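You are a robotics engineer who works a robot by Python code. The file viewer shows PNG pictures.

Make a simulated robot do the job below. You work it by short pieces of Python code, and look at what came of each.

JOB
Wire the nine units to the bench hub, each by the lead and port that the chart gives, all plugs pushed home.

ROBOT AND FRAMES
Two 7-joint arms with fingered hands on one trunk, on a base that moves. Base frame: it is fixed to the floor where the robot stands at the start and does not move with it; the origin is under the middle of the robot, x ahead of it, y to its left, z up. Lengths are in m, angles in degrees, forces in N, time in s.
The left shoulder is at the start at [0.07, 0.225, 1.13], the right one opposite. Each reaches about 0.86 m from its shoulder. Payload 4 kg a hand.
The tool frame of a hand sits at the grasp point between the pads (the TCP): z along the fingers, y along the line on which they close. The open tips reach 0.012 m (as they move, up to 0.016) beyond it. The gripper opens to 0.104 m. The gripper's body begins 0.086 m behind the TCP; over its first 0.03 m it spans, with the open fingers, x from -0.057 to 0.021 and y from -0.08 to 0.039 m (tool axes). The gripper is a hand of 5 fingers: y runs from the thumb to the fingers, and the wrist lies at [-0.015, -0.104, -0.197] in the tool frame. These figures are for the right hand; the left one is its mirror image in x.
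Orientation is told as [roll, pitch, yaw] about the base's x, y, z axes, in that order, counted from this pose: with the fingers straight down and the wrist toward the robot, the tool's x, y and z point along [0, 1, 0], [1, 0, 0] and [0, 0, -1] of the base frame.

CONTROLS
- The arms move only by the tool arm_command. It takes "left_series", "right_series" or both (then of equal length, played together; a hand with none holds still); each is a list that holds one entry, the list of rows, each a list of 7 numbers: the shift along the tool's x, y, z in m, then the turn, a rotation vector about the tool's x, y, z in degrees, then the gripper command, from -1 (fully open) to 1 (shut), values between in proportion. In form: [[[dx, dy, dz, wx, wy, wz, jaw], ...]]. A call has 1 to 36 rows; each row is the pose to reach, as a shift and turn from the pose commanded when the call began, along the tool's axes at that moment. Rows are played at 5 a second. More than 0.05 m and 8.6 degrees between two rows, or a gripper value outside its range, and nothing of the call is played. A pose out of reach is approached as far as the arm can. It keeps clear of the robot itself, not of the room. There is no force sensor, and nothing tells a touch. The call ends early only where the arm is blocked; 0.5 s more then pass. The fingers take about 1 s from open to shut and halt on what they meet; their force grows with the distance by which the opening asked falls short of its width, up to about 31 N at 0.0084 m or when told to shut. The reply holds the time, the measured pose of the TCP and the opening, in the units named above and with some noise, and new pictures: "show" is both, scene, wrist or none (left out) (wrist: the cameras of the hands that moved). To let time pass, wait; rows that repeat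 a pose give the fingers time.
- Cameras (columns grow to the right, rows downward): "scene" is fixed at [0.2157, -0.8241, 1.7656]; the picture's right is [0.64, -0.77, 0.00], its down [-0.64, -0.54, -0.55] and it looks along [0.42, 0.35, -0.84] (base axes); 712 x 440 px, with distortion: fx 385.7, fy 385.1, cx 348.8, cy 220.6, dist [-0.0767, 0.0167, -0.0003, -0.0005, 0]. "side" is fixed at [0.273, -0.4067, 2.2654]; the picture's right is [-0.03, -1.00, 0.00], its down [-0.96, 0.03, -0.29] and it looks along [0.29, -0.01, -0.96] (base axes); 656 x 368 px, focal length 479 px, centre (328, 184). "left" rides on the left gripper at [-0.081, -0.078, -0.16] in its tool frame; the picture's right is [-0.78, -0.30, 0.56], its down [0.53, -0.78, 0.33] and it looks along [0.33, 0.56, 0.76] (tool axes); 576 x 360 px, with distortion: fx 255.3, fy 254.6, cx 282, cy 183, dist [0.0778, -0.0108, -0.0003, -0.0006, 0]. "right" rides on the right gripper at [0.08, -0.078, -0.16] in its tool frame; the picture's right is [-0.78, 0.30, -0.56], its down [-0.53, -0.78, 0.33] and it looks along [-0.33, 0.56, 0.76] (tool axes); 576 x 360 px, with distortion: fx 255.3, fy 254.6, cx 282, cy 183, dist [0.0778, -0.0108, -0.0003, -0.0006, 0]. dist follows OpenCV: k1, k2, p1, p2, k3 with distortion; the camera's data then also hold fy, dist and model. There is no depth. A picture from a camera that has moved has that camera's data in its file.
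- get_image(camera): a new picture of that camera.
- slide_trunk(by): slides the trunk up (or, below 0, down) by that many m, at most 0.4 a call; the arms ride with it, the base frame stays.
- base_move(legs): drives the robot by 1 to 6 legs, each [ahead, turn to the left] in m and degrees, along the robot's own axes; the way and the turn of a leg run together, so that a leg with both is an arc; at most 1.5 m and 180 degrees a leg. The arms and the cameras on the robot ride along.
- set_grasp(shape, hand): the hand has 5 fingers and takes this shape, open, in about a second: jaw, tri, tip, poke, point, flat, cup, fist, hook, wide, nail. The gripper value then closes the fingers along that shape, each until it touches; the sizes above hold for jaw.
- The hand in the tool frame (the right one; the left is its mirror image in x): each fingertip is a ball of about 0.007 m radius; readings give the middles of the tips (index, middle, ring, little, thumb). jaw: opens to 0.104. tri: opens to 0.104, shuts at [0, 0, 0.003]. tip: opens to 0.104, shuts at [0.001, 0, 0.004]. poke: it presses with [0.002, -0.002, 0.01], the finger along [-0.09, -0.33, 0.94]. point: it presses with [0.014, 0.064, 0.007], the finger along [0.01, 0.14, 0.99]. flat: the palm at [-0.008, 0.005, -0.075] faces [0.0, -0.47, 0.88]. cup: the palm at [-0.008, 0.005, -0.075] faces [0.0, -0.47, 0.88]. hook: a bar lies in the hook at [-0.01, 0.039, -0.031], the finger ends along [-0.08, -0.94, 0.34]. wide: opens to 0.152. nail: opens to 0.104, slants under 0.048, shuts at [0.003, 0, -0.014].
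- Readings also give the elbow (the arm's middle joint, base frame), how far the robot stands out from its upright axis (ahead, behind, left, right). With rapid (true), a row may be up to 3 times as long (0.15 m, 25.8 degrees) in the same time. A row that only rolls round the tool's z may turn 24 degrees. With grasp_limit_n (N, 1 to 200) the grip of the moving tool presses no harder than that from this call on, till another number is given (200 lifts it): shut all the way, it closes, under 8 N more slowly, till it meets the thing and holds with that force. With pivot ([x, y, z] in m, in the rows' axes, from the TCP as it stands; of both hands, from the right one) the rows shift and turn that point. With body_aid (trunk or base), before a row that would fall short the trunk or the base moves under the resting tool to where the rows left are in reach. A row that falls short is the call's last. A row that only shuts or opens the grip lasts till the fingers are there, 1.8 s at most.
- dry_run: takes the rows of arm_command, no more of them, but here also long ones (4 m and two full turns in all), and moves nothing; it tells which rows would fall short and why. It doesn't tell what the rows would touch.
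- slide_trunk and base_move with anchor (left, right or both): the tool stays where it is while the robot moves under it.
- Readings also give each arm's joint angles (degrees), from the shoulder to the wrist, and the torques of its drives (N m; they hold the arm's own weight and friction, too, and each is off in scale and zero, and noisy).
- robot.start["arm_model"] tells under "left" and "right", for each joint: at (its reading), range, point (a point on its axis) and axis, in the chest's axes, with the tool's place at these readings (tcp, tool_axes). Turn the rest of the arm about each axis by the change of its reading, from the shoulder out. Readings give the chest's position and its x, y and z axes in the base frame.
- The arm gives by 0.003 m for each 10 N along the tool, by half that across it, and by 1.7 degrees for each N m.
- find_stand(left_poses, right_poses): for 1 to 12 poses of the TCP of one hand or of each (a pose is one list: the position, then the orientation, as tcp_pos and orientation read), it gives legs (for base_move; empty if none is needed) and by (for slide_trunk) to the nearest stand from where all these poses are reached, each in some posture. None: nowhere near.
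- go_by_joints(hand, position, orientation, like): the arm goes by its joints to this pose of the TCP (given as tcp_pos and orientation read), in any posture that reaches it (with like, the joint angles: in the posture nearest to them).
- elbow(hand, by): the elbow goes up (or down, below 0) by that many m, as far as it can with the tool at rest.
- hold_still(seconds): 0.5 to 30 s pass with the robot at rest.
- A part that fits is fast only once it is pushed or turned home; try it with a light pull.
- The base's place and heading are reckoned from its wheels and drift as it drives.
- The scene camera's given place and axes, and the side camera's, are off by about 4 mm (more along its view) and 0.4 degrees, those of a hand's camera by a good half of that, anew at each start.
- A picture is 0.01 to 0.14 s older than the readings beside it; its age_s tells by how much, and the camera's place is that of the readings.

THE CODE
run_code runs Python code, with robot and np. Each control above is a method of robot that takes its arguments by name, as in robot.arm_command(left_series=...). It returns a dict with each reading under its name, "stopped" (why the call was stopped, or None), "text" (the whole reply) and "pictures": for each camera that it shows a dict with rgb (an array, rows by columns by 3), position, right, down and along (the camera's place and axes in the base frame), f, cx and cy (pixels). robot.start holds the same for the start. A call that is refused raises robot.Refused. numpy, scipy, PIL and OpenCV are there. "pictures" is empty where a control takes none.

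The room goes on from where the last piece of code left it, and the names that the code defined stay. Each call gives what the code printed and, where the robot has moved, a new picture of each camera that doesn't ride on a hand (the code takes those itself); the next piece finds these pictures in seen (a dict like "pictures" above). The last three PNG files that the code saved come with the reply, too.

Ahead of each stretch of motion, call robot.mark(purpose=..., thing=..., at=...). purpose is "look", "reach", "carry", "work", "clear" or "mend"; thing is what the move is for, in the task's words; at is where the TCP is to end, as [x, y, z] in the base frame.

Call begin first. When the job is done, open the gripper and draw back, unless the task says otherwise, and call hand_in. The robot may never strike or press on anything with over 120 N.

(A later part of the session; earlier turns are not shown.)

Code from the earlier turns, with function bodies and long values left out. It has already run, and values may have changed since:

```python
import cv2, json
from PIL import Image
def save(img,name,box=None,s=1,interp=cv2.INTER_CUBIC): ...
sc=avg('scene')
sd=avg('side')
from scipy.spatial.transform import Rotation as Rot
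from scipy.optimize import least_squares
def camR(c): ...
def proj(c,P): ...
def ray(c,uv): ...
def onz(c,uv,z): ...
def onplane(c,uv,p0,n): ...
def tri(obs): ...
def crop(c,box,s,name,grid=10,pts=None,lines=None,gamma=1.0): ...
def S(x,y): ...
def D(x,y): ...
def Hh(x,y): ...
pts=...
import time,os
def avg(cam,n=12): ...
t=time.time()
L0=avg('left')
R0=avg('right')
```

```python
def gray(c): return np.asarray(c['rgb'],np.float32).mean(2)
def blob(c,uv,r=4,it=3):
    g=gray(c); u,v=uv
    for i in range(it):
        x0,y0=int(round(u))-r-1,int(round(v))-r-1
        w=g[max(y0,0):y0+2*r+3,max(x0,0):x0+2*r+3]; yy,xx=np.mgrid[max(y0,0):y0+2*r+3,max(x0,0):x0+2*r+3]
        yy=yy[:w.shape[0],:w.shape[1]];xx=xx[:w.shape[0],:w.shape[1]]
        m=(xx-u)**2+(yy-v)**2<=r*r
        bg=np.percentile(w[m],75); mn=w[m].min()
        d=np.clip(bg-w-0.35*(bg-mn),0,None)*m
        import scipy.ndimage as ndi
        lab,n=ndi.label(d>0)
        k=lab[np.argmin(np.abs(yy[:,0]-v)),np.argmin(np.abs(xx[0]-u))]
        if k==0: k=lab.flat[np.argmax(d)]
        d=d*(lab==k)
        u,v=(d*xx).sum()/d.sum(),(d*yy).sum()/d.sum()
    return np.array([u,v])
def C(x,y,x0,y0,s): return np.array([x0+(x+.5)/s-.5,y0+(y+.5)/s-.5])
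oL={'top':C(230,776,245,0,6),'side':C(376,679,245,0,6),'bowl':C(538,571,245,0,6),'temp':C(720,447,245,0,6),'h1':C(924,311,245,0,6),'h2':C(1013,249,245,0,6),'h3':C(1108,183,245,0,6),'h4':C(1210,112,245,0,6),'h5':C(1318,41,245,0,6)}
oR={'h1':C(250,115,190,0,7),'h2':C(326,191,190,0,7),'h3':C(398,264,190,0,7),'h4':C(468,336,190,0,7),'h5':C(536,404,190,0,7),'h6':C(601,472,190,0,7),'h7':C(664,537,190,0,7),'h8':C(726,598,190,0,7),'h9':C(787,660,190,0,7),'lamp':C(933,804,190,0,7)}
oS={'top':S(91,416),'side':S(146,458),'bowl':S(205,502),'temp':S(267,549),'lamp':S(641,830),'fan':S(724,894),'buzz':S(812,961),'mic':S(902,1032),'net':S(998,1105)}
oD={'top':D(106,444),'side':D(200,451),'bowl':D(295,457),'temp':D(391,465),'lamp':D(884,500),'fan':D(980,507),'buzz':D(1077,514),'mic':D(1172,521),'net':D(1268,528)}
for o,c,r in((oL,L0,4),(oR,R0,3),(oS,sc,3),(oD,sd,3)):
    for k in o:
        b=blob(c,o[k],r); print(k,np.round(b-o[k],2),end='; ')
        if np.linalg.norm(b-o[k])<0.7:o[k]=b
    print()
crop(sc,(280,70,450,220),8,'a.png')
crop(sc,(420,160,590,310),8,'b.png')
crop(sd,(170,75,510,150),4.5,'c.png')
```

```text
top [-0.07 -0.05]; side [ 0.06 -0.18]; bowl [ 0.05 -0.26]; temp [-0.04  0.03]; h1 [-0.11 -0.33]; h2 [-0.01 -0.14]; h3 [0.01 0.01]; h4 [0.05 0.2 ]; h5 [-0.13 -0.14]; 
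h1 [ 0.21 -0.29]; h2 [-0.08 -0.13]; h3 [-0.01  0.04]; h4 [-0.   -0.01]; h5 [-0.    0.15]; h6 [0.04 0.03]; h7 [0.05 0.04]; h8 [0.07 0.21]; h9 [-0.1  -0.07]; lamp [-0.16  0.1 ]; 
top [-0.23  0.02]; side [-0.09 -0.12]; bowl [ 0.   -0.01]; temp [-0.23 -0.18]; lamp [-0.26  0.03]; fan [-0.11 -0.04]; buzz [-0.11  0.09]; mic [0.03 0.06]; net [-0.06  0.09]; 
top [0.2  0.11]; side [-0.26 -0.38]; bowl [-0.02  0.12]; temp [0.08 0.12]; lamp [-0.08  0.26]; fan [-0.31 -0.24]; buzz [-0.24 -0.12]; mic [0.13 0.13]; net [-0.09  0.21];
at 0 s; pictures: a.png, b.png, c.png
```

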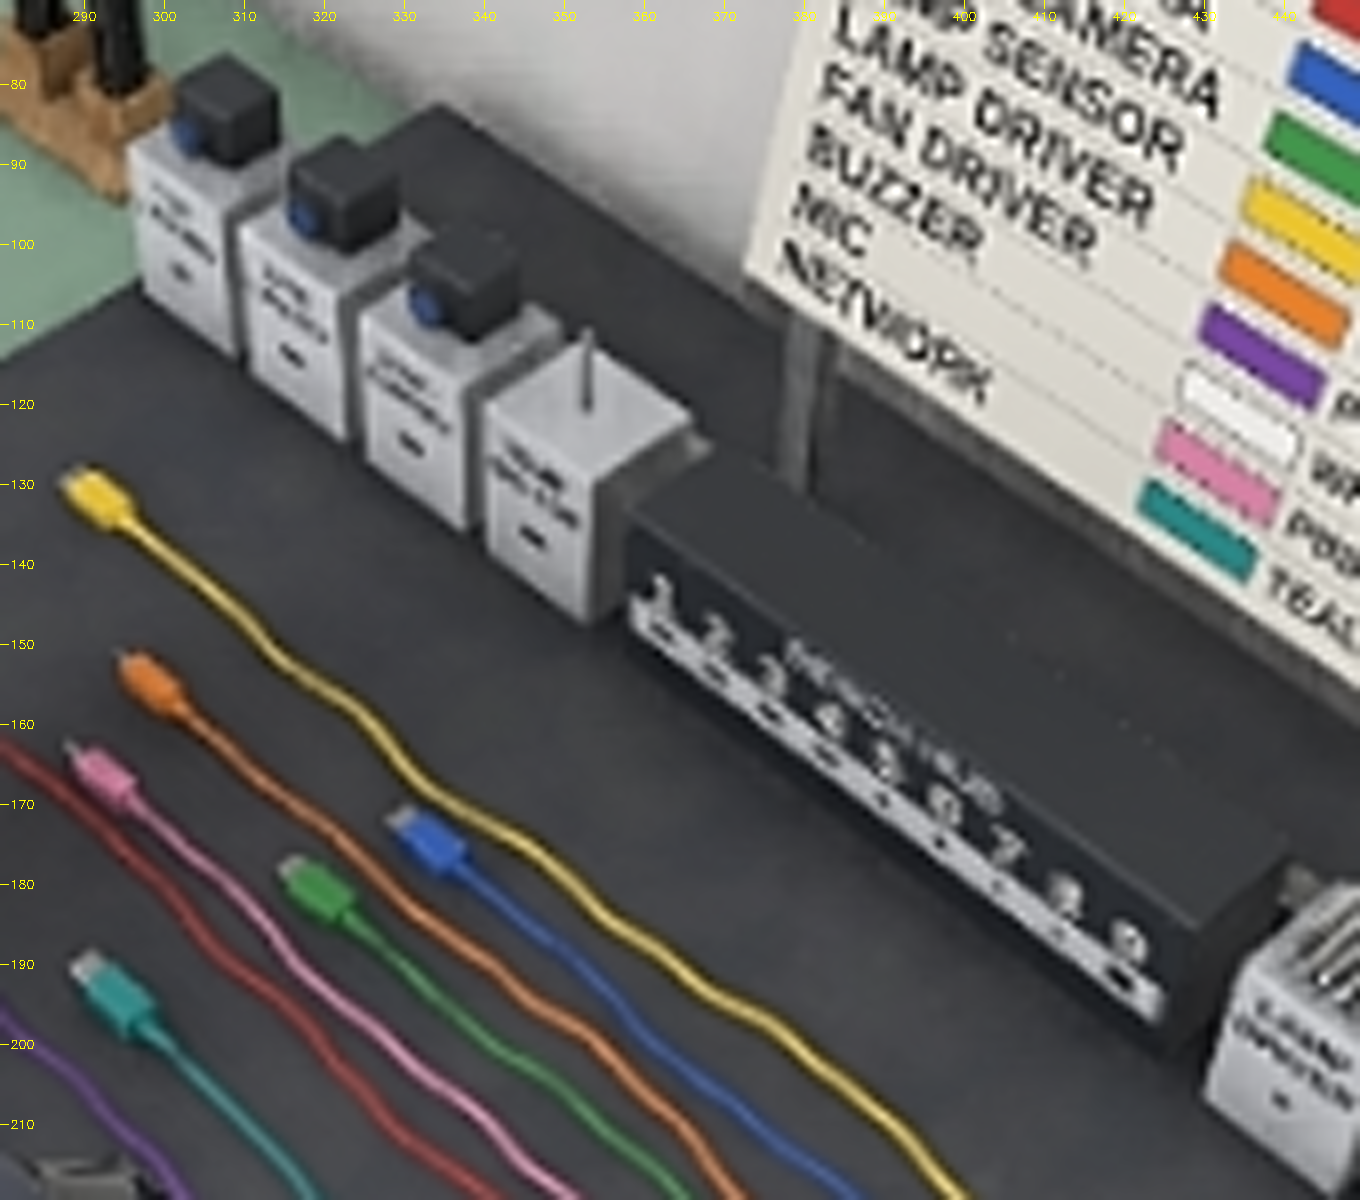

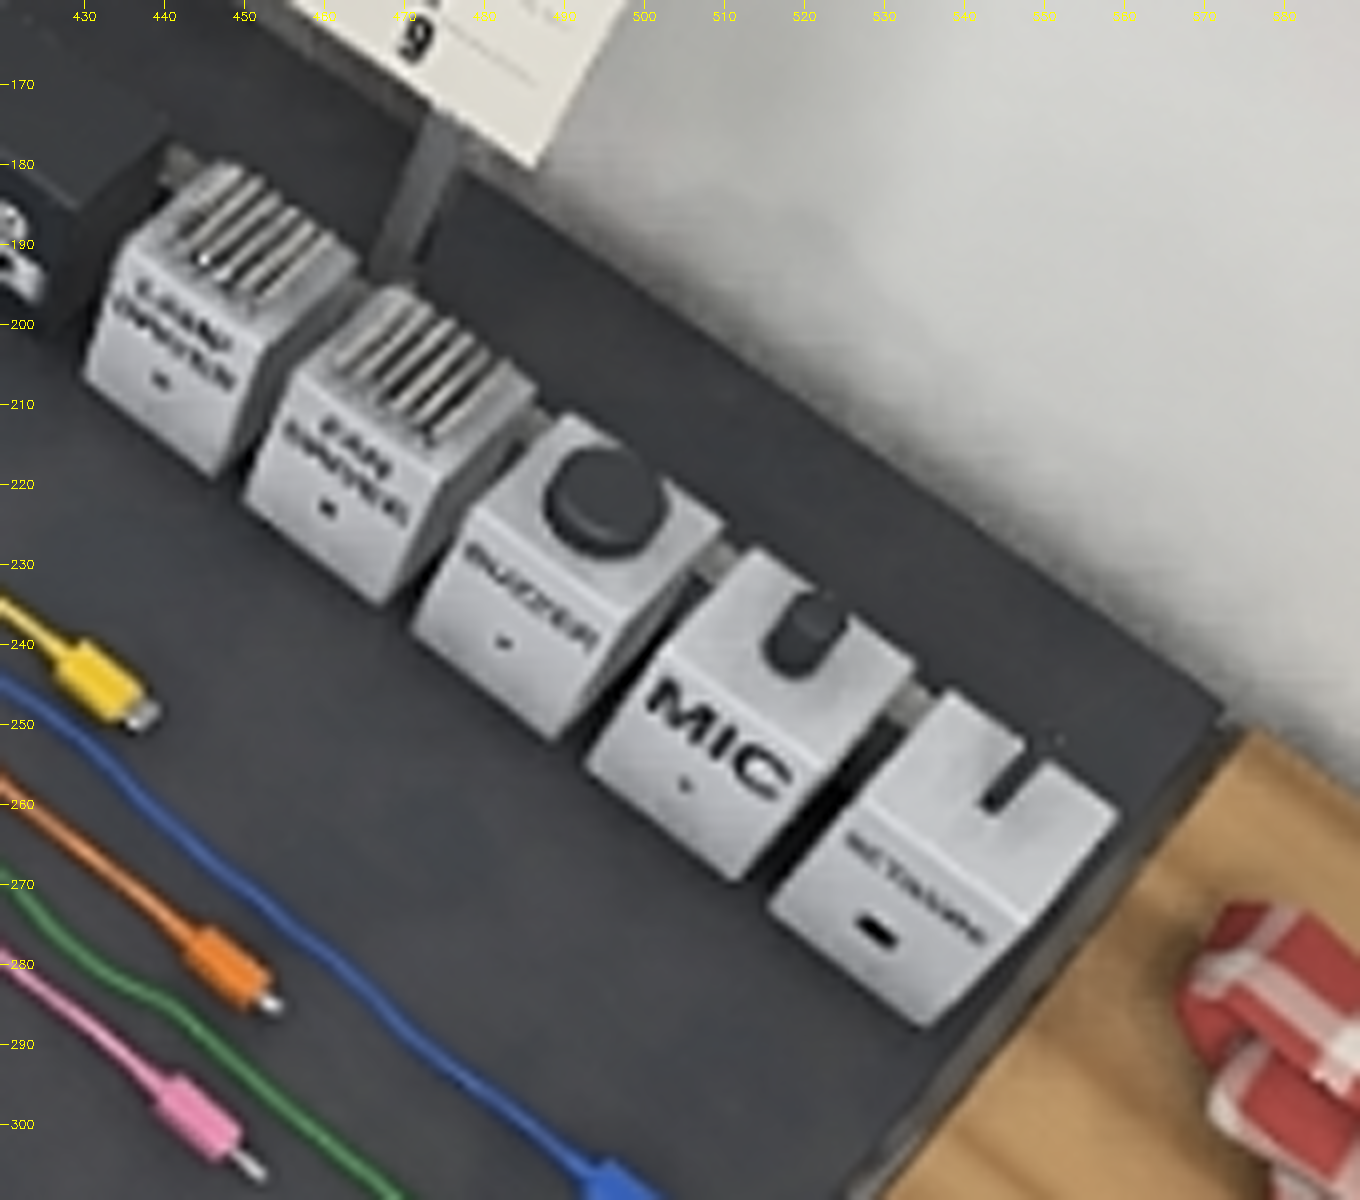

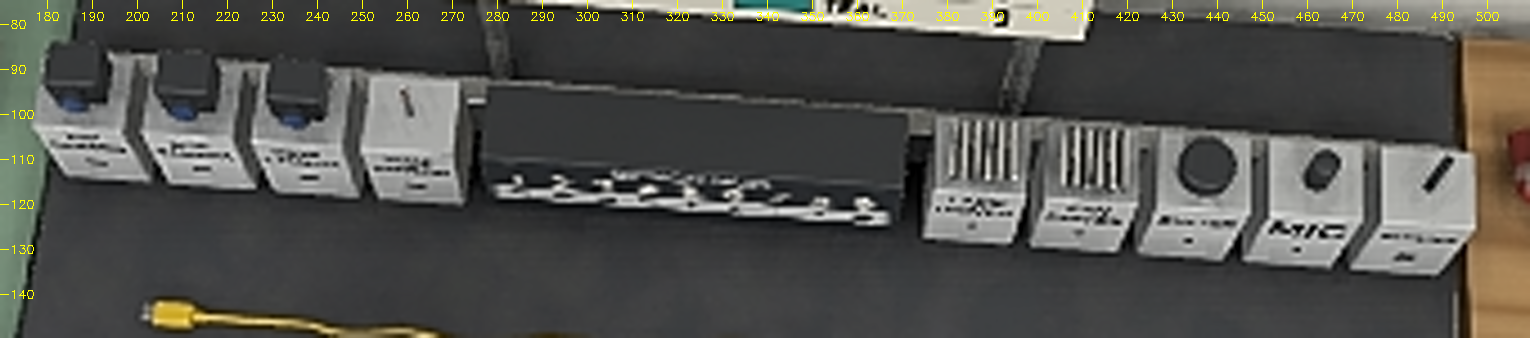

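```python
for i,(x,y) in enumerate([(664,633),(716,674),(771,716),(827,758),(883,801),(939,842),(998,886),(1058,932),(1122,979)]):
    p=C(x,y,280,70,8); oS['h%d'%(i+1)]=p
def adj(c,e):
    d=dict(c); d['position']=c['position']+e[:3]; M=camR(c)@Rot.from_rotvec(e[3:6]).as_matrix().T
    d['right'],d['down'],d['along']=M; return d
names=['top','side','bowl','temp']+['h%d'%i for i in range(1,10)]+['lamp','fan','buzz','mic','net']
def Rz(a): 
    a=np.radians(a); return np.array([[np.cos(a),-np.sin(a),0],[np.sin(a),np.cos(a),0],[0,0,1]])
def model(m):
    x,y,z,yaw,hp,up,u0,u1,dx,dz,zt,uw,uh=m
    B={}
    for i in range(9): B['h%d'%(i+1)]=[0,(4-i)*hp,0]
    for i,k in enumerate(['temp','bowl','side','top']): B[k]=[dx,u0+i*up,dz]
    for i,k in enumerate(['lamp','fan','buzz','mic','net']): B[k]=[dx,-u1-i*up,dz]
    for k in ['temp','bowl','side','top','lamp','fan','buzz','mic','net']:
        B[k+'_bl']=[dx,B[k][1]+uw/2,zt];B[k+'_br']=[dx,B[k][1]-uw/2,zt];B[k+'_tl']=[dx,B[k][1]+uw/2,zt+uh];B[k+'_tr']=[dx,B[k][1]-uw/2,zt+uh]
    return {k:np.array([x,y,z])+Rz(yaw)@np.array(v) for k,v in B.items()}
cL=lambda x,y:C(x,y,245,0,6); cR=lambda x,y:C(x,y,190,0,7); cS2=lambda x,y:C(x,y,420,160,8); cS1=lambda x,y:C(x,y,280,70,8)
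oL.update({'top_bl':cL(213,843),'top_br':cL(325,770),'side_bl':cL(350,754),'side_br':cL(473,674),'bowl_bl':cL(499,657),'bowl_br':cL(638,567),'temp_bl':cL(666,547),'temp_br':cL(823,443),'temp_tr':cL(762,289),'temp_tl':cL(595,409),'top_tl':cL(104,747)})
oR.update({'lamp_bl':cR(823,790),'lamp_br':cR(939,901),'lamp_tl':cR(976,660),'lamp_tr':cR(1091,779),'fan_bl':cR(959,920)})
oS.update({'lamp_bl':cS2(83,376),'lamp_br':cS2(214,480),'fan_bl':cS2(242,500),'fan_br':cS2(381,608),'buzz_bl':cS2(411,630),'buzz_br':cS2(553,743),'mic_bl':cS2(584,767),'mic_br':cS2(735,884),'net_bl':cS2(766,909),'net_br':cS2(924,1030),'temp_br':cS1(590,626),'net_tr':cS2(1030,921),'net_tl':cS2(859,795)})
free={'yelL':{'S':S(48,530),'D':D(174,579),'L':C(172,492,295,80,7)},
'bluL':{'S':S(216,703),'D':D(473,632),'L':C(960,125,295,80,7),'R':Hh(477,122)},
'grnL':{'S':cS1(322,893),'D':D(453,690),'L':C(1005,269,295,80,7),'R':Hh(428,136)},
'tealL':{'S':S(59,781),'D':D(423,799),'L':C(1150,555,295,80,7),'R':Hh(326,176)},
'pnkL':{'S':cS1(105,775),'D':D(318,708),'L':C(655,532,295,80,7),'R':Hh(270,29)},
'orgL':{'S':cS1(152,685),'D':D(290,651),'L':C(503,460,295,80,7)},
'redL':{'D':D(82,714),'L':C(132,856,295,80,7)},
'purL':{'D':D(112,789),'L':C(272,975,295,80,7)},
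'whtL':{'D':D(238,905),'L':C(783,1107,295,80,7)},
'redR':{'S':S(431,1041),'D':D(872,780),'R':Hh(720,449)},
'purR':{'S':S(350,1170),'D':D(905,918),'R':Hh(701,563)},
'yelR':{'S':cS2(100,683),'D':D(949,633)},
'orgR':{'S':cS2(228,967),'D':D(1074,708)},
'pnkR':{'S':cS2(200,1118),'D':D(1110,770)},
'chBR':{'S':cS2(534,169),'D':D(984,335),'R':cR(1290,634)},
'chBL':{'S':cS1(743,270),'D':D(409,294),'L':cL(582,69)},
'chTR':{'S':S(1028,357),'D':D(1055,41)},
}
cams0={'L':L0,'R':R0,'S':sc,'D':sd}; obs0={'L':oL,'R':oR,'S':oS,'D':oD}
fk=list(free); f0=[tri([(cams0[c],uv) for c,uv in free[k].items()])[0] for k in fk]
m0=[0.92,-0.405,0.832,-5.8,0.032,0.078,0.2,0.2,0,0,-0.03,0.064,0.07]
def res(p):
    m=p[:13]; E=p[13:37].reshape(4,6); F=p[37:].reshape(-1,3); B=model(m); r=[]
    cc={k:adj(cams0[k],E[i]) for i,k in enumerate('LRSD')}
    for i,k in enumerate('LRSD'):
        ks=list(obs0[k]); w=np.array([[0.4 if '_' in a else 0.2] for a in ks])
        r.append(((proj(cc[k],[B[a] for a in ks])-np.array([obs0[k][a] for a in ks]))/w).ravel())
        s=(0.0025,0.004) if i<2 else (0.005,0.007)
        r.append(E[i,:3]/s[0]);r.append(E[i,3:]/s[1])
    for j,k in enumerate(fk):
        for c,uv in free[k].items(): r.append((proj(cc[c],F[j])[0]-uv)/0.35)
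    return np.concatenate(r)
sol=least_squares(res,np.concatenate([m0,np.zeros(24),np.ravel(f0)]),x_scale='jac')
cov=np.linalg.inv(sol.jac.T@sol.jac); sdv=np.sqrt(np.diag(cov))
print('rms',np.sqrt(np.mean(sol.fun**2)))
print(sol.x[:13]);print(sdv[:13]);E0=sol.x[13:37].reshape(4,6);print(E0)
for k,p in zip(fk,sol.x[37:].reshape(-1,3)):print(k,p)
M0=sol.x[:13]; B0=model(M0)
for k in names: print(k,B0[k])
scA=adj(sc,E0[2]); sdA=adj(sd,E0[3]); L0A=adj(L0,E0[0]); R0A=adj(R0,E0[1])
```

```text
rms 0.5998202706633194
[ 0.9135 -0.4048  0.8382 -6.111   0.0307  0.0775  0.1998  0.2014 -0.0006  0.0005 -0.0294  0.0639  0.0834]
[0.0032 0.0022 0.0034 0.1543 0.0001 0.0004 0.0009 0.0009 0.0005 0.0006 0.0007 0.0005 0.0007]
[[-0.0013  0.0006  0.0015  0.0018 -0.0003  0.0012]
 [ 0.0018 -0.0018 -0.0013 -0.0029  0.0017 -0.0024]
 [-0.0006  0.0021 -0.0028 -0.0025 -0.0027  0.0032]
 [-0.0014  0.0026  0.0019  0.0013  0.005  -0.0014]]
yelL [ 0.8486 -0.0293  0.814 ]
bluL [ 0.7961 -0.2714  0.8133]
grnL [ 0.7487 -0.2548  0.8136]
tealL [ 0.6576 -0.2323  0.8156]
pnkL [ 0.7355 -0.1475  0.8147]
orgL [ 0.785  -0.1246  0.8136]
redL [0.7382 0.0407 0.8076]
purL [0.6716 0.0106 0.8214]
whtL [ 0.5762 -0.0918  0.822 ]
redR [ 0.6644 -0.5861  0.8111]
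purR [ 0.5526 -0.6039  0.8152]
yelR [ 0.7854 -0.6545  0.8122]
orgR [ 0.7193 -0.7492  0.8146]
pnkR [ 0.666  -0.7718  0.8182]
chBR [ 0.9867 -0.6784  0.9323]
chBL [ 1.0347 -0.2333  0.9319]
chTR [ 1.0462 -0.6832  1.213 ]
top [0.959  0.025  0.8387]
side [ 0.9507 -0.052   0.8387]
bowl [ 0.9425 -0.1291  0.8387]
temp [ 0.9342 -0.2062  0.8387]
h1 [ 0.9266 -0.2826  0.8382]
h2 [ 0.9234 -0.3131  0.8382]
h3 [ 0.9201 -0.3437  0.8382]
h4 [ 0.9168 -0.3743  0.8382]
h5 [ 0.9135 -0.4048  0.8382]
h6 [ 0.9103 -0.4354  0.8382]
h7 [ 0.907  -0.466   0.8382]
h8 [ 0.9037 -0.4966  0.8382]
h9 [ 0.9005 -0.5271  0.8382]
lamp [ 0.8915 -0.6051  0.8387]
fan [ 0.8833 -0.6821  0.8387]
buzz [ 0.875  -0.7592  0.8387]
mic [ 0.8668 -0.8362  0.8387]
net [ 0.8585 -0.9133  0.8387]
at 0 s; pictures: none, as the robot has not moved
```

```python
def rect(c,o,ex,ey,xr,yr,res=0.0002,name=None,gamma=1.0,grid=0.01,pts=None):
    # picture of the plane o + a*ex + b*ey ; a to the right, b upward
    a=np.arange(xr[0],xr[1],res); b=np.arange(yr[1],yr[0],-res); A,Bv=np.meshgrid(a,b)
    Pp=np.array(o)+A.reshape(-1,1)*np.array(ex)+Bv.reshape(-1,1)*np.array(ey)
    uv=proj(c,Pp).astype(np.float32); uv[((Pp-c['position'])@c['along'])<0.01]=-100
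    im=cv2.remap(np.asarray(c['rgb'],np.float32),uv[:,0].reshape(A.shape),uv[:,1].reshape(A.shape),cv2.INTER_CUBIC)
    im=(255*(np.clip(im,0,255)/255)**gamma).astype(np.uint8).copy()
    if grid:
        for t in np.arange(np.ceil(xr[0]/grid)*grid,xr[1],grid):
            u=int(round((t-xr[0])/res)); cv2.line(im,(u,0),(u,7),(255,255,0),1); cv2.putText(im,'%d'%round(t*1000),(u-10,18),0,0.35,(255,255,0),1)
        for t in np.arange(np.ceil(yr[0]/grid)*grid,yr[1],grid):
            v=int(round((yr[1]-t)/res)); cv2.line(im,(0,v),(7,v),(255,255,0),1); cv2.putText(im,'%d'%round(t*1000),(9,v+4),0,0.35,(255,255,0),1)
    if pts is not None:
        for p in pts: cv2.circle(im,(int(round((p[0]-xr[0])/res)),int(round((yr[1]-p[1])/res))),2,(255,0,255),-1)
    if name: Image.fromarray(im).save(name)
    return im
FP=dict(zip(fk,sol.x[37:].reshape(-1,3)))
ims=[]
for k in ['bluL','grnL','tealL','pnkL','orgL','whtL']:
    p=onz(L0A,free[k]['L'],0.815)[0]
    ims.append(rect(L0A,[p[0],p[1],0.819],[0,-1,0],[1,0,0],(-0.04,0.04),(-0.025,0.025),0.0002))
Image.fromarray(np.vstack([np.hstack(ims[:3]),np.hstack(ims[3:])])).save('a.png')
R_REF=np.array([[0,1,0],[1,0,0],[0,0,-1.]]).T
def ori2R(o): return Rot.from_euler('xyz',o,degrees=True).as_matrix()@R_REF
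def R2ori(R): return Rot.from_matrix(R@R_REF.T).as_euler('xyz',degrees=True)
def toolR(hand,yaw,tilt):
    # plug points along heading yaw (deg); the hand leans back by tilt
    f=Rz(yaw)@np.array([1.,0,0]); up=np.array([0,0,1.]); t=np.radians(tilt)
    z=f*np.sin(t)-up*np.cos(t); fx=f*np.cos(t)+up*np.sin(t)
    x=-fx if hand=='right' else fx
    return np.array([x,np.cross(z,x),z]).T
print(R2ori(toolR('right',-90,0)),R2ori(toolR('left',90,0)),R2ori(toolR('right',-6,45)),R2ori(toolR('left',-6,45)))
nrm=Rz(-6.1)@np.array([1.,0,0])
lp=[list(B0[k]-0.02*nrm)+list(R2ori(toolR('left',-6.1,45))) for k in ['top','temp','h5','h9']]+[list(FP[k])+list(R2ori(toolR('left',88,45))) for k in ['yelL','redL','whtL','tealL']]
rp=[list(B0[k]-0.02*nrm)+list(R2ori(toolR('right',-6.1,45))) for k in ['h1','h4','lamp','net']]+[list(p)+list(R2ori(toolR('right',-92,45))) for p in [FP['yelR'],FP['purR'],[0.74,-0.9,0.815],[0.51,-0.72,0.815],[0.59,-0.87,0.815]]]
r=robot.find_stand(left_poses=np.array(lp).tolist(),right_poses=np.array(rp).tolist());print(r['text'])
```

```text
[0. 0. 0.] [ 0.  0. -0.] [-45.   0.  84.] [ 45.   0. -96.]
legs: [[0.0, -39.8], [0.5858, 0.0], [0.0, 39.8]]
by: 0.1
at 0 s; pictures: scene, side, a.png
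```

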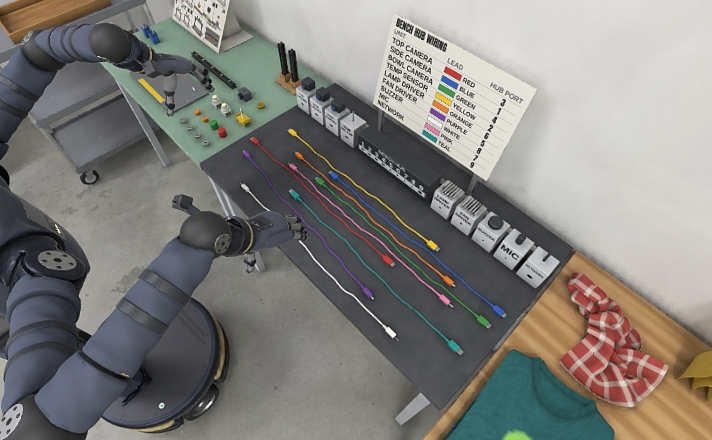

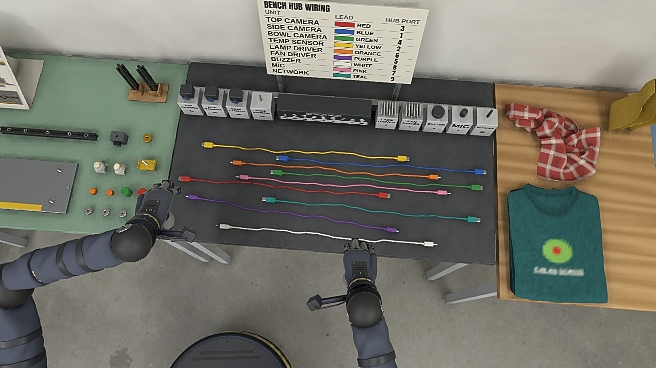

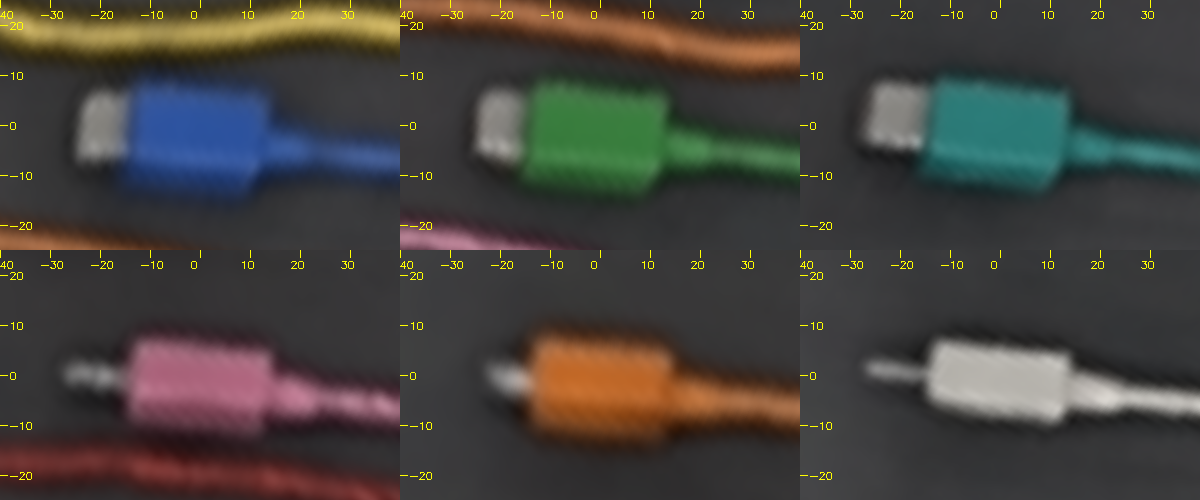

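```python
AM=robot.start['arm_model']
def rodr(ax,a):
    K=np.array([[0,-ax[2],ax[1]],[ax[2],0,-ax[0]],[-ax[1],ax[0],0]]); return np.eye(3)+np.sin(a)*K+(1-np.cos(a))*K@K
ARM={}
for h in AM:
    a=AM[h]; ax=np.array(a['axis']); ax/=np.linalg.norm(ax,axis=1,keepdims=True)
    U,_,Vt=np.linalg.svd(np.array(a['tool_axes']).T)
    ARM[h]=dict(q0=np.array(a['at']),rng=np.array(a['range']),pt=np.array(a['point']),ax=ax,tcp=np.array(a['tcp']),R=U@Vt)
def fk_(h,q):
    a=ARM[h]; R=np.eye(3); t=np.zeros(3); pts=[];axs=[]
    for i in range(7):
        pts.append(R@a['pt'][i]+t); axs.append(R@a['ax'][i])
        Ri=rodr(a['ax'][i],np.radians(q[i]-a['q0'][i])); t=t+R@(a['pt'][i]-Ri@a['pt'][i]); R=R@Ri
    return R@a['tcp']+t,R@a['R'],np.array(pts),np.array(axs)
def ik(h,p,R,q,iters=60,center=0.15):
    a=ARM[h]; q=np.array(q,float); lo,hi=a['rng'].T; mid=(lo+hi)/2; half=(hi-lo)/2
    for it in range(iters):
        pp,RR,pts,axs=fk_(h,q)
        e=np.concatenate([p-pp,0.2*Rot.from_matrix(R@RR.T).as_rotvec()])
        J=np.vstack([np.cross(axs,pp-pts).T,0.2*axs.T])
        Jp=J.T@np.linalg.inv(J@J.T+1e-4*np.eye(6))
        g=-((q-mid)/half)**5*center*(it<iters-10)
        dq=Jp@e+(np.eye(7)-Jp@J)@g
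        m=np.abs(dq).max(); 
        if m>0.3: dq*=0.3/m
        q=np.clip(q+np.degrees(dq),lo,hi)
    pp,RR,pts,axs=fk_(h,q)
    err=np.linalg.norm(np.concatenate([p-pp,0.2*Rot.from_matrix(R@RR.T).as_rotvec()]))
    return q,err,np.min(np.minimum(q-lo,hi-q)),pts
for h in ARM:
    p,R,pts,axs=fk_(h,ARM[h]['q0']); print(h,np.linalg.norm(pts[3]-pts[1]),np.linalg.norm(pts[5]-pts[3]))
YAW=-6.1; O=np.array([0.9135,-0.4048,0.0]); lat=Rz(YAW)@np.array([0,1.,0])
def W(u,w,z): return O-u*nrm+w*lat+np.array([0,0,z])
def test(bu,bw,zc,tilt=45,verbose=False):
    base=W(bu,bw,zc); Rb=Rz(YAW); out=[]
    tests={'left':[(0.105,0.366,0.816,90),(0.222,0.424,0.816,90),(0.369,0.275,0.816,90),(0.273,0.144,0.816,90),(0.131,0.12,0.816,90),(0.02,0.432,0.84,0),(0.02,0.2,0.84,0),(0.02,0,0.84,0),(0.02,-0.123,0.84,0)],
    'right':[(0.1,-0.262,0.816,-90),(0.131,-0.51,0.816,-90),(0.273,-0.49,0.816,-90),(0.37,-0.355,0.816,-90),(0.338,-0.236,0.816,-90),(0.02,-0.511,0.84,0),(0.02,-0.2,0.84,0),(0.02,0.03,0.84,0),(0.02,0.123,0.84,0)]}
    for h in tests:
        for u,w,z,y in tests[h]:
            q0=[40,40,-20,90,0,0,0]
            best=None
            for q0 in ([40,50,-30,90,90,-50,0],[40,50,-30,90,-90,50,-150],[40,50,-30,90,-90,50,150]) :
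                r=ik(h,Rb.T@(W(u,w,z)-base),Rb.T@toolR(h,YAW+y,tilt),q0,40)
                if best is None or (r[1]<0.002,r[2])>(best[1]<0.002,best[2]): best=r
                if not verbose and r[1]<0.002: break
            out.append((best[1],best[2]))
            if verbose: print(h,u,w,y,np.round(best[0]),round(best[1],3),round(best[2]),'elbow',best[3][3]+[0,0,zc])
    return np.array(out)
for bu in (0.72,0.66):
    for zc in (1.05,1.13,1.22):
        o=test(bu,-0.03,zc); print(bu,zc,np.round(o[:,0]*1000).astype(int),np.round(o[:,1]).astype(int))
print(onz(sdA,[D(100,965),D(1320,1040),D(100,250),D(1315,335)],0.809))
print(onz(L0A,[Hh(797,748),Hh(1440,560)],0.809))
```

```text
left 0.33066749159843334 0.31067927191880695
right 0.3305587088551745 0.31061545357563913
0.72 1.05 [ 0  0 57  0  0  0  0  0  0  0  0  0 47  0  0  0  0  0] [25 23  0  4  3 38 58 46 31 11 34 13  0  2 34 60 35 22]
0.72 1.13 [0 0 1 0 0 0 0 0 0 0 0 0 0 0 0 0 0 0] [32 29  0 12  7 33 61 45 29 16 41 20  1  6 23 58 34 20]
0.72 1.22 [ 0  0  0  0  0 14  0  0  0  0  0  0  0  0 20  0  0  0] [41 39 13  6 18  0 55 41 26 26 49 31 15 10  0 53 30 15]
0.66 1.05 [ 0  0 88  0  0  0  0  0  0  0  0  0 94 12  0  0  0  0] [20 11  0  5  1 41 48 47 36  3 31  3  0  0 39 45 41 27]
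0.66 1.13 [ 0  0 35  0  0  0  0  0  0  0  0  0 41  0  0  0  0  0] [26 18  0  6 17 44 53 51 35  8 36 10  0  6 42 50 39 26]
0.66 1.22 [0 0 0 0 0 0 0 0 0 0 0 0 0 0 0 0 0 0] [35 29  9 10 10 32 62 48 32 19 45 22  9 15 28 59 37 23]
[[ 0.5352  0.0153  0.809 ]
 [ 0.4521 -0.9131  0.809 ]
 [ 1.1559  0.0494  0.809 ]
 [ 1.0455 -0.9843  0.809 ]]
[[ 0.548   0.1127  0.809 ]
 [ 0.5082 -0.2766  0.809 ]]
at 0 s; pictures: none, as the robot has not moved
```

```python
o=test(0.68,-0.035,1.19,45,True)
print(W(0.68,-0.035,0))
for h in ARM:
    print(h,ARM[h]['ax'][[0,1]])
crop(sc,(0,130,330,440),4,'a.png',grid=20,gamma=0.7)
crop(sd,(0,170,520,368),3,'b.png',grid=20,gamma=0.7)
```

```text
left 0.105 0.366 90 [ 38.  47. -58.  95.   1. -81.  32.] 0.0 34 elbow [0.2243 0.4563 1.0109]
left 0.222 0.424 90 [ 18.  67. -49. 115.  -1. -79.  41.] 0.0 29 elbow [0.1264 0.5221 1.0559]
left 0.369 0.275 90 [  -8.   45.  -46.  138.  -34. -105.   33.] 0.0 6 elbow [0.0484 0.4479 0.9465]
left 0.273 0.144 90 [  88.   11. -135.  117. -134.  106.  -75.] 0.0 9 elbow [0.3961 0.2715 1.163 ]
left 0.131 0.12 90 [  85.   11. -125.   90. -138.   93. -100.] 0.0 22 elbow [0.3949 0.271  1.1508]
left 0.02 0.432 0 [ 44.  46. -27.  43. -73.  66.  40.] 0.0 41 elbow [0.2452 0.4583 1.0343]
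left 0.02 0.2 0 [ 39.  43. -43.  80. -94.  41.  81.] 0.0 64 elbow [0.2375 0.4402 1.003 ]
left 0.02 0 0 [ 47.  25. -59.  82.  53. -37. -62.] 0.0 48 elbow [0.3012 0.3484 0.9884]
left 0.02 -0.123 0 [ 53.   9. -68.  71.  40. -36. -46.] 0.0 32 elbow [0.3378 0.2595 0.9994]
right 0.1 -0.262 -90 [  84.   22. -124.   90. -145.   88. -106.] 0.0 19 elbow [ 0.3801 -0.3309  1.1482]
right 0.131 -0.51 -90 [ 31.  57. -52.  97.   3. -72.  32.] 0.0 43 elbow [ 0.1798 -0.4942  1.0333]
right 0.273 -0.49 -90 [  9.  72. -48. 124.  -4. -81.  48.] 0.0 20 elbow [ 0.1013 -0.5344  1.0785]
right 0.37 -0.355 -90 [  -8.   48.  -46.  139.  -31. -105.   36.] 0.0 5 elbow [ 0.0517 -0.4609  0.9595]
right 0.338 -0.236 -90 [ -10.   12.  -43.  128.  -55. -101.   11.] 0.0 14 elbow [ 0.0292 -0.2801  0.8667]
right 0.02 -0.511 0 [ 46.  46. -27.  39. -73.  68.  38.] 0.0 37 elbow [ 0.2506 -0.4563  1.0385]
right 0.02 -0.2 0 [ 40.  37. -46.  83.  73. -40. -85.] 0.0 60 elbow [ 0.2553 -0.4123  0.9908]
right 0.02 0.03 0 [ 52.  12. -66.  74.  42. -36. -49.] 0.0 35 elbow [ 0.3318 -0.2776  0.9956]
right 0.02 0.123 0 [ 57.  -1. -73.  60.  38. -33. -40.] 0.0 22 elbow [ 0.3503 -0.1976  1.0174]
[ 0.2336 -0.3673  0.    ]
left [[ 0.     -1.      0.0002]
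 [-0.3688  0.0002  0.9295]]
right [[ 0.     -1.      0.0002]
 [-0.7794 -0.0001 -0.6265]]
at 0 s; pictures: a.png, b.png
```

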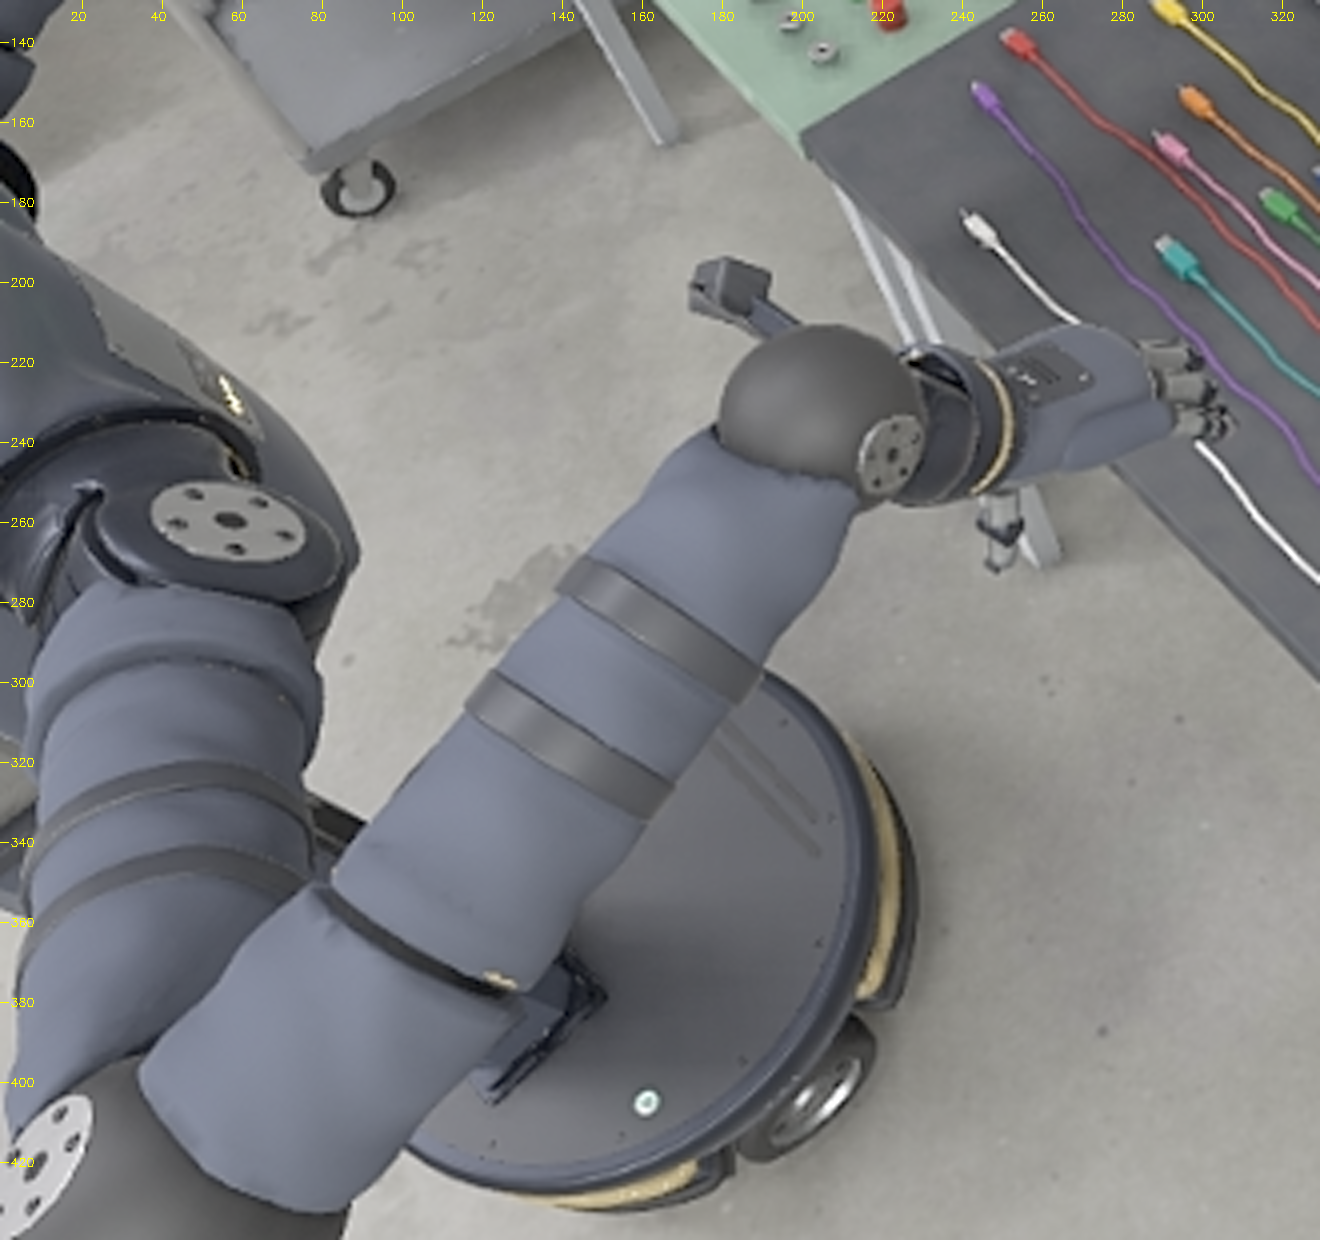

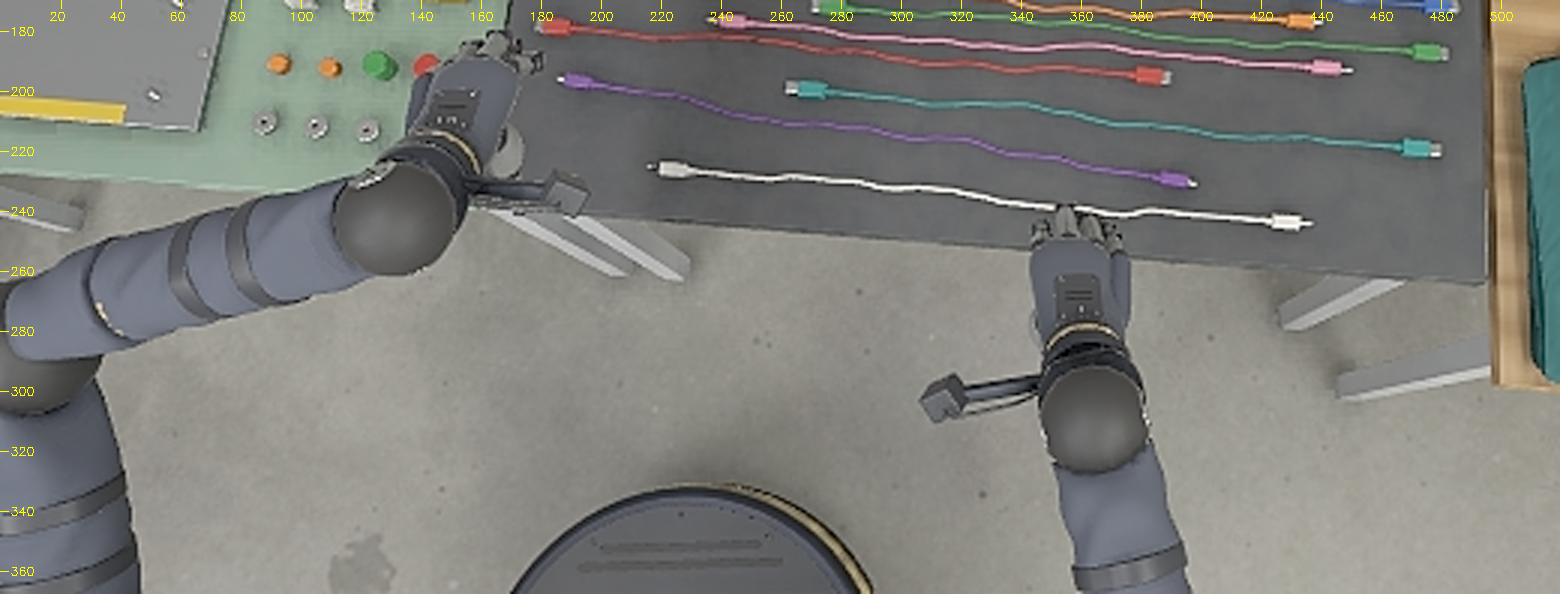

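```python
robot.mark(purpose='reach',thing='yellow lead, plugs',at=[0.8486,-0.0293,0.816])
r=robot.set_grasp(shape='tip',hand='left')
r=robot.set_grasp(shape='tip',hand='right')
print(r['text'])
L1=avg('left',2);R1=avg('right',2)
save(L1['rgb'],'a.png',None,2.5); save(R1['rgb'],'b.png',None,2.5)
sc1=avg('scene',3); crop(sc1,(100,20,330,290),5,'c.png',gamma=0.7)
```

```text
clock: 1.8
left_tcp_pos: [0.5422, -0.0461, 1.1565]
left_orientation: [0.0, 0.0, 0.0]
left_opening: 0.1037
left_shape: tip
left_fingertips: [[-0.0007, 0.0579, 0.002], [0.0097, -0.0037, -0.0476], [0.0248, -0.0087, -0.0553], [0.0369, -0.0085, -0.0614], [-0.0001, -0.0602, 0.0014]]
left_joint angles: [111.6, 8.8, -77.3, 84.5, -106.3, 98.4, -107.2]
left_joint torques: [14.9, 1.04, 2.85, -1.87, -0.55, 0.06, -0.17]
left_elbow: [0.3717, 0.2604, 1.2572]
right_tcp_pos: [0.4058, -0.4642, 1.084]
right_orientation: [0.0, 0.0, 0.0]
right_opening: 0.1033
right_shape: tip
right_fingertips: [[0.0013, 0.0583, 0.0031], [-0.0087, -0.0042, -0.0419], [-0.025, -0.0078, -0.0493], [-0.0369, -0.0076, -0.0555], [0.0004, -0.0596, 0.002]]
right_joint angles: [38.8, 116.6, -26.5, 115.5, 106.7, -58.2, 14.0]
right_joint torques: [4.52, 15.19, 4.7, -2.38, -0.17, 0.52, 0.05]
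right_elbow: [-0.0046, -0.5236, 1.2486]
trunk travel left (down, up): [-0.625, 0.315]
robot x, y, heading: [-0.0022, 0.0027, -0.2]
stands out: [0.61, 0.27, 0.323, 0.595]
chest position: [0.0006, -0.0002, 1.1308]
chest axes: [[1.0, 0.0, -0.0001], [0.0, 1.0, 0.0002], [0.0001, -0.0002, 1.0]]
at 2 s; pictures: scene, side, a.png, b.png, c.png
```

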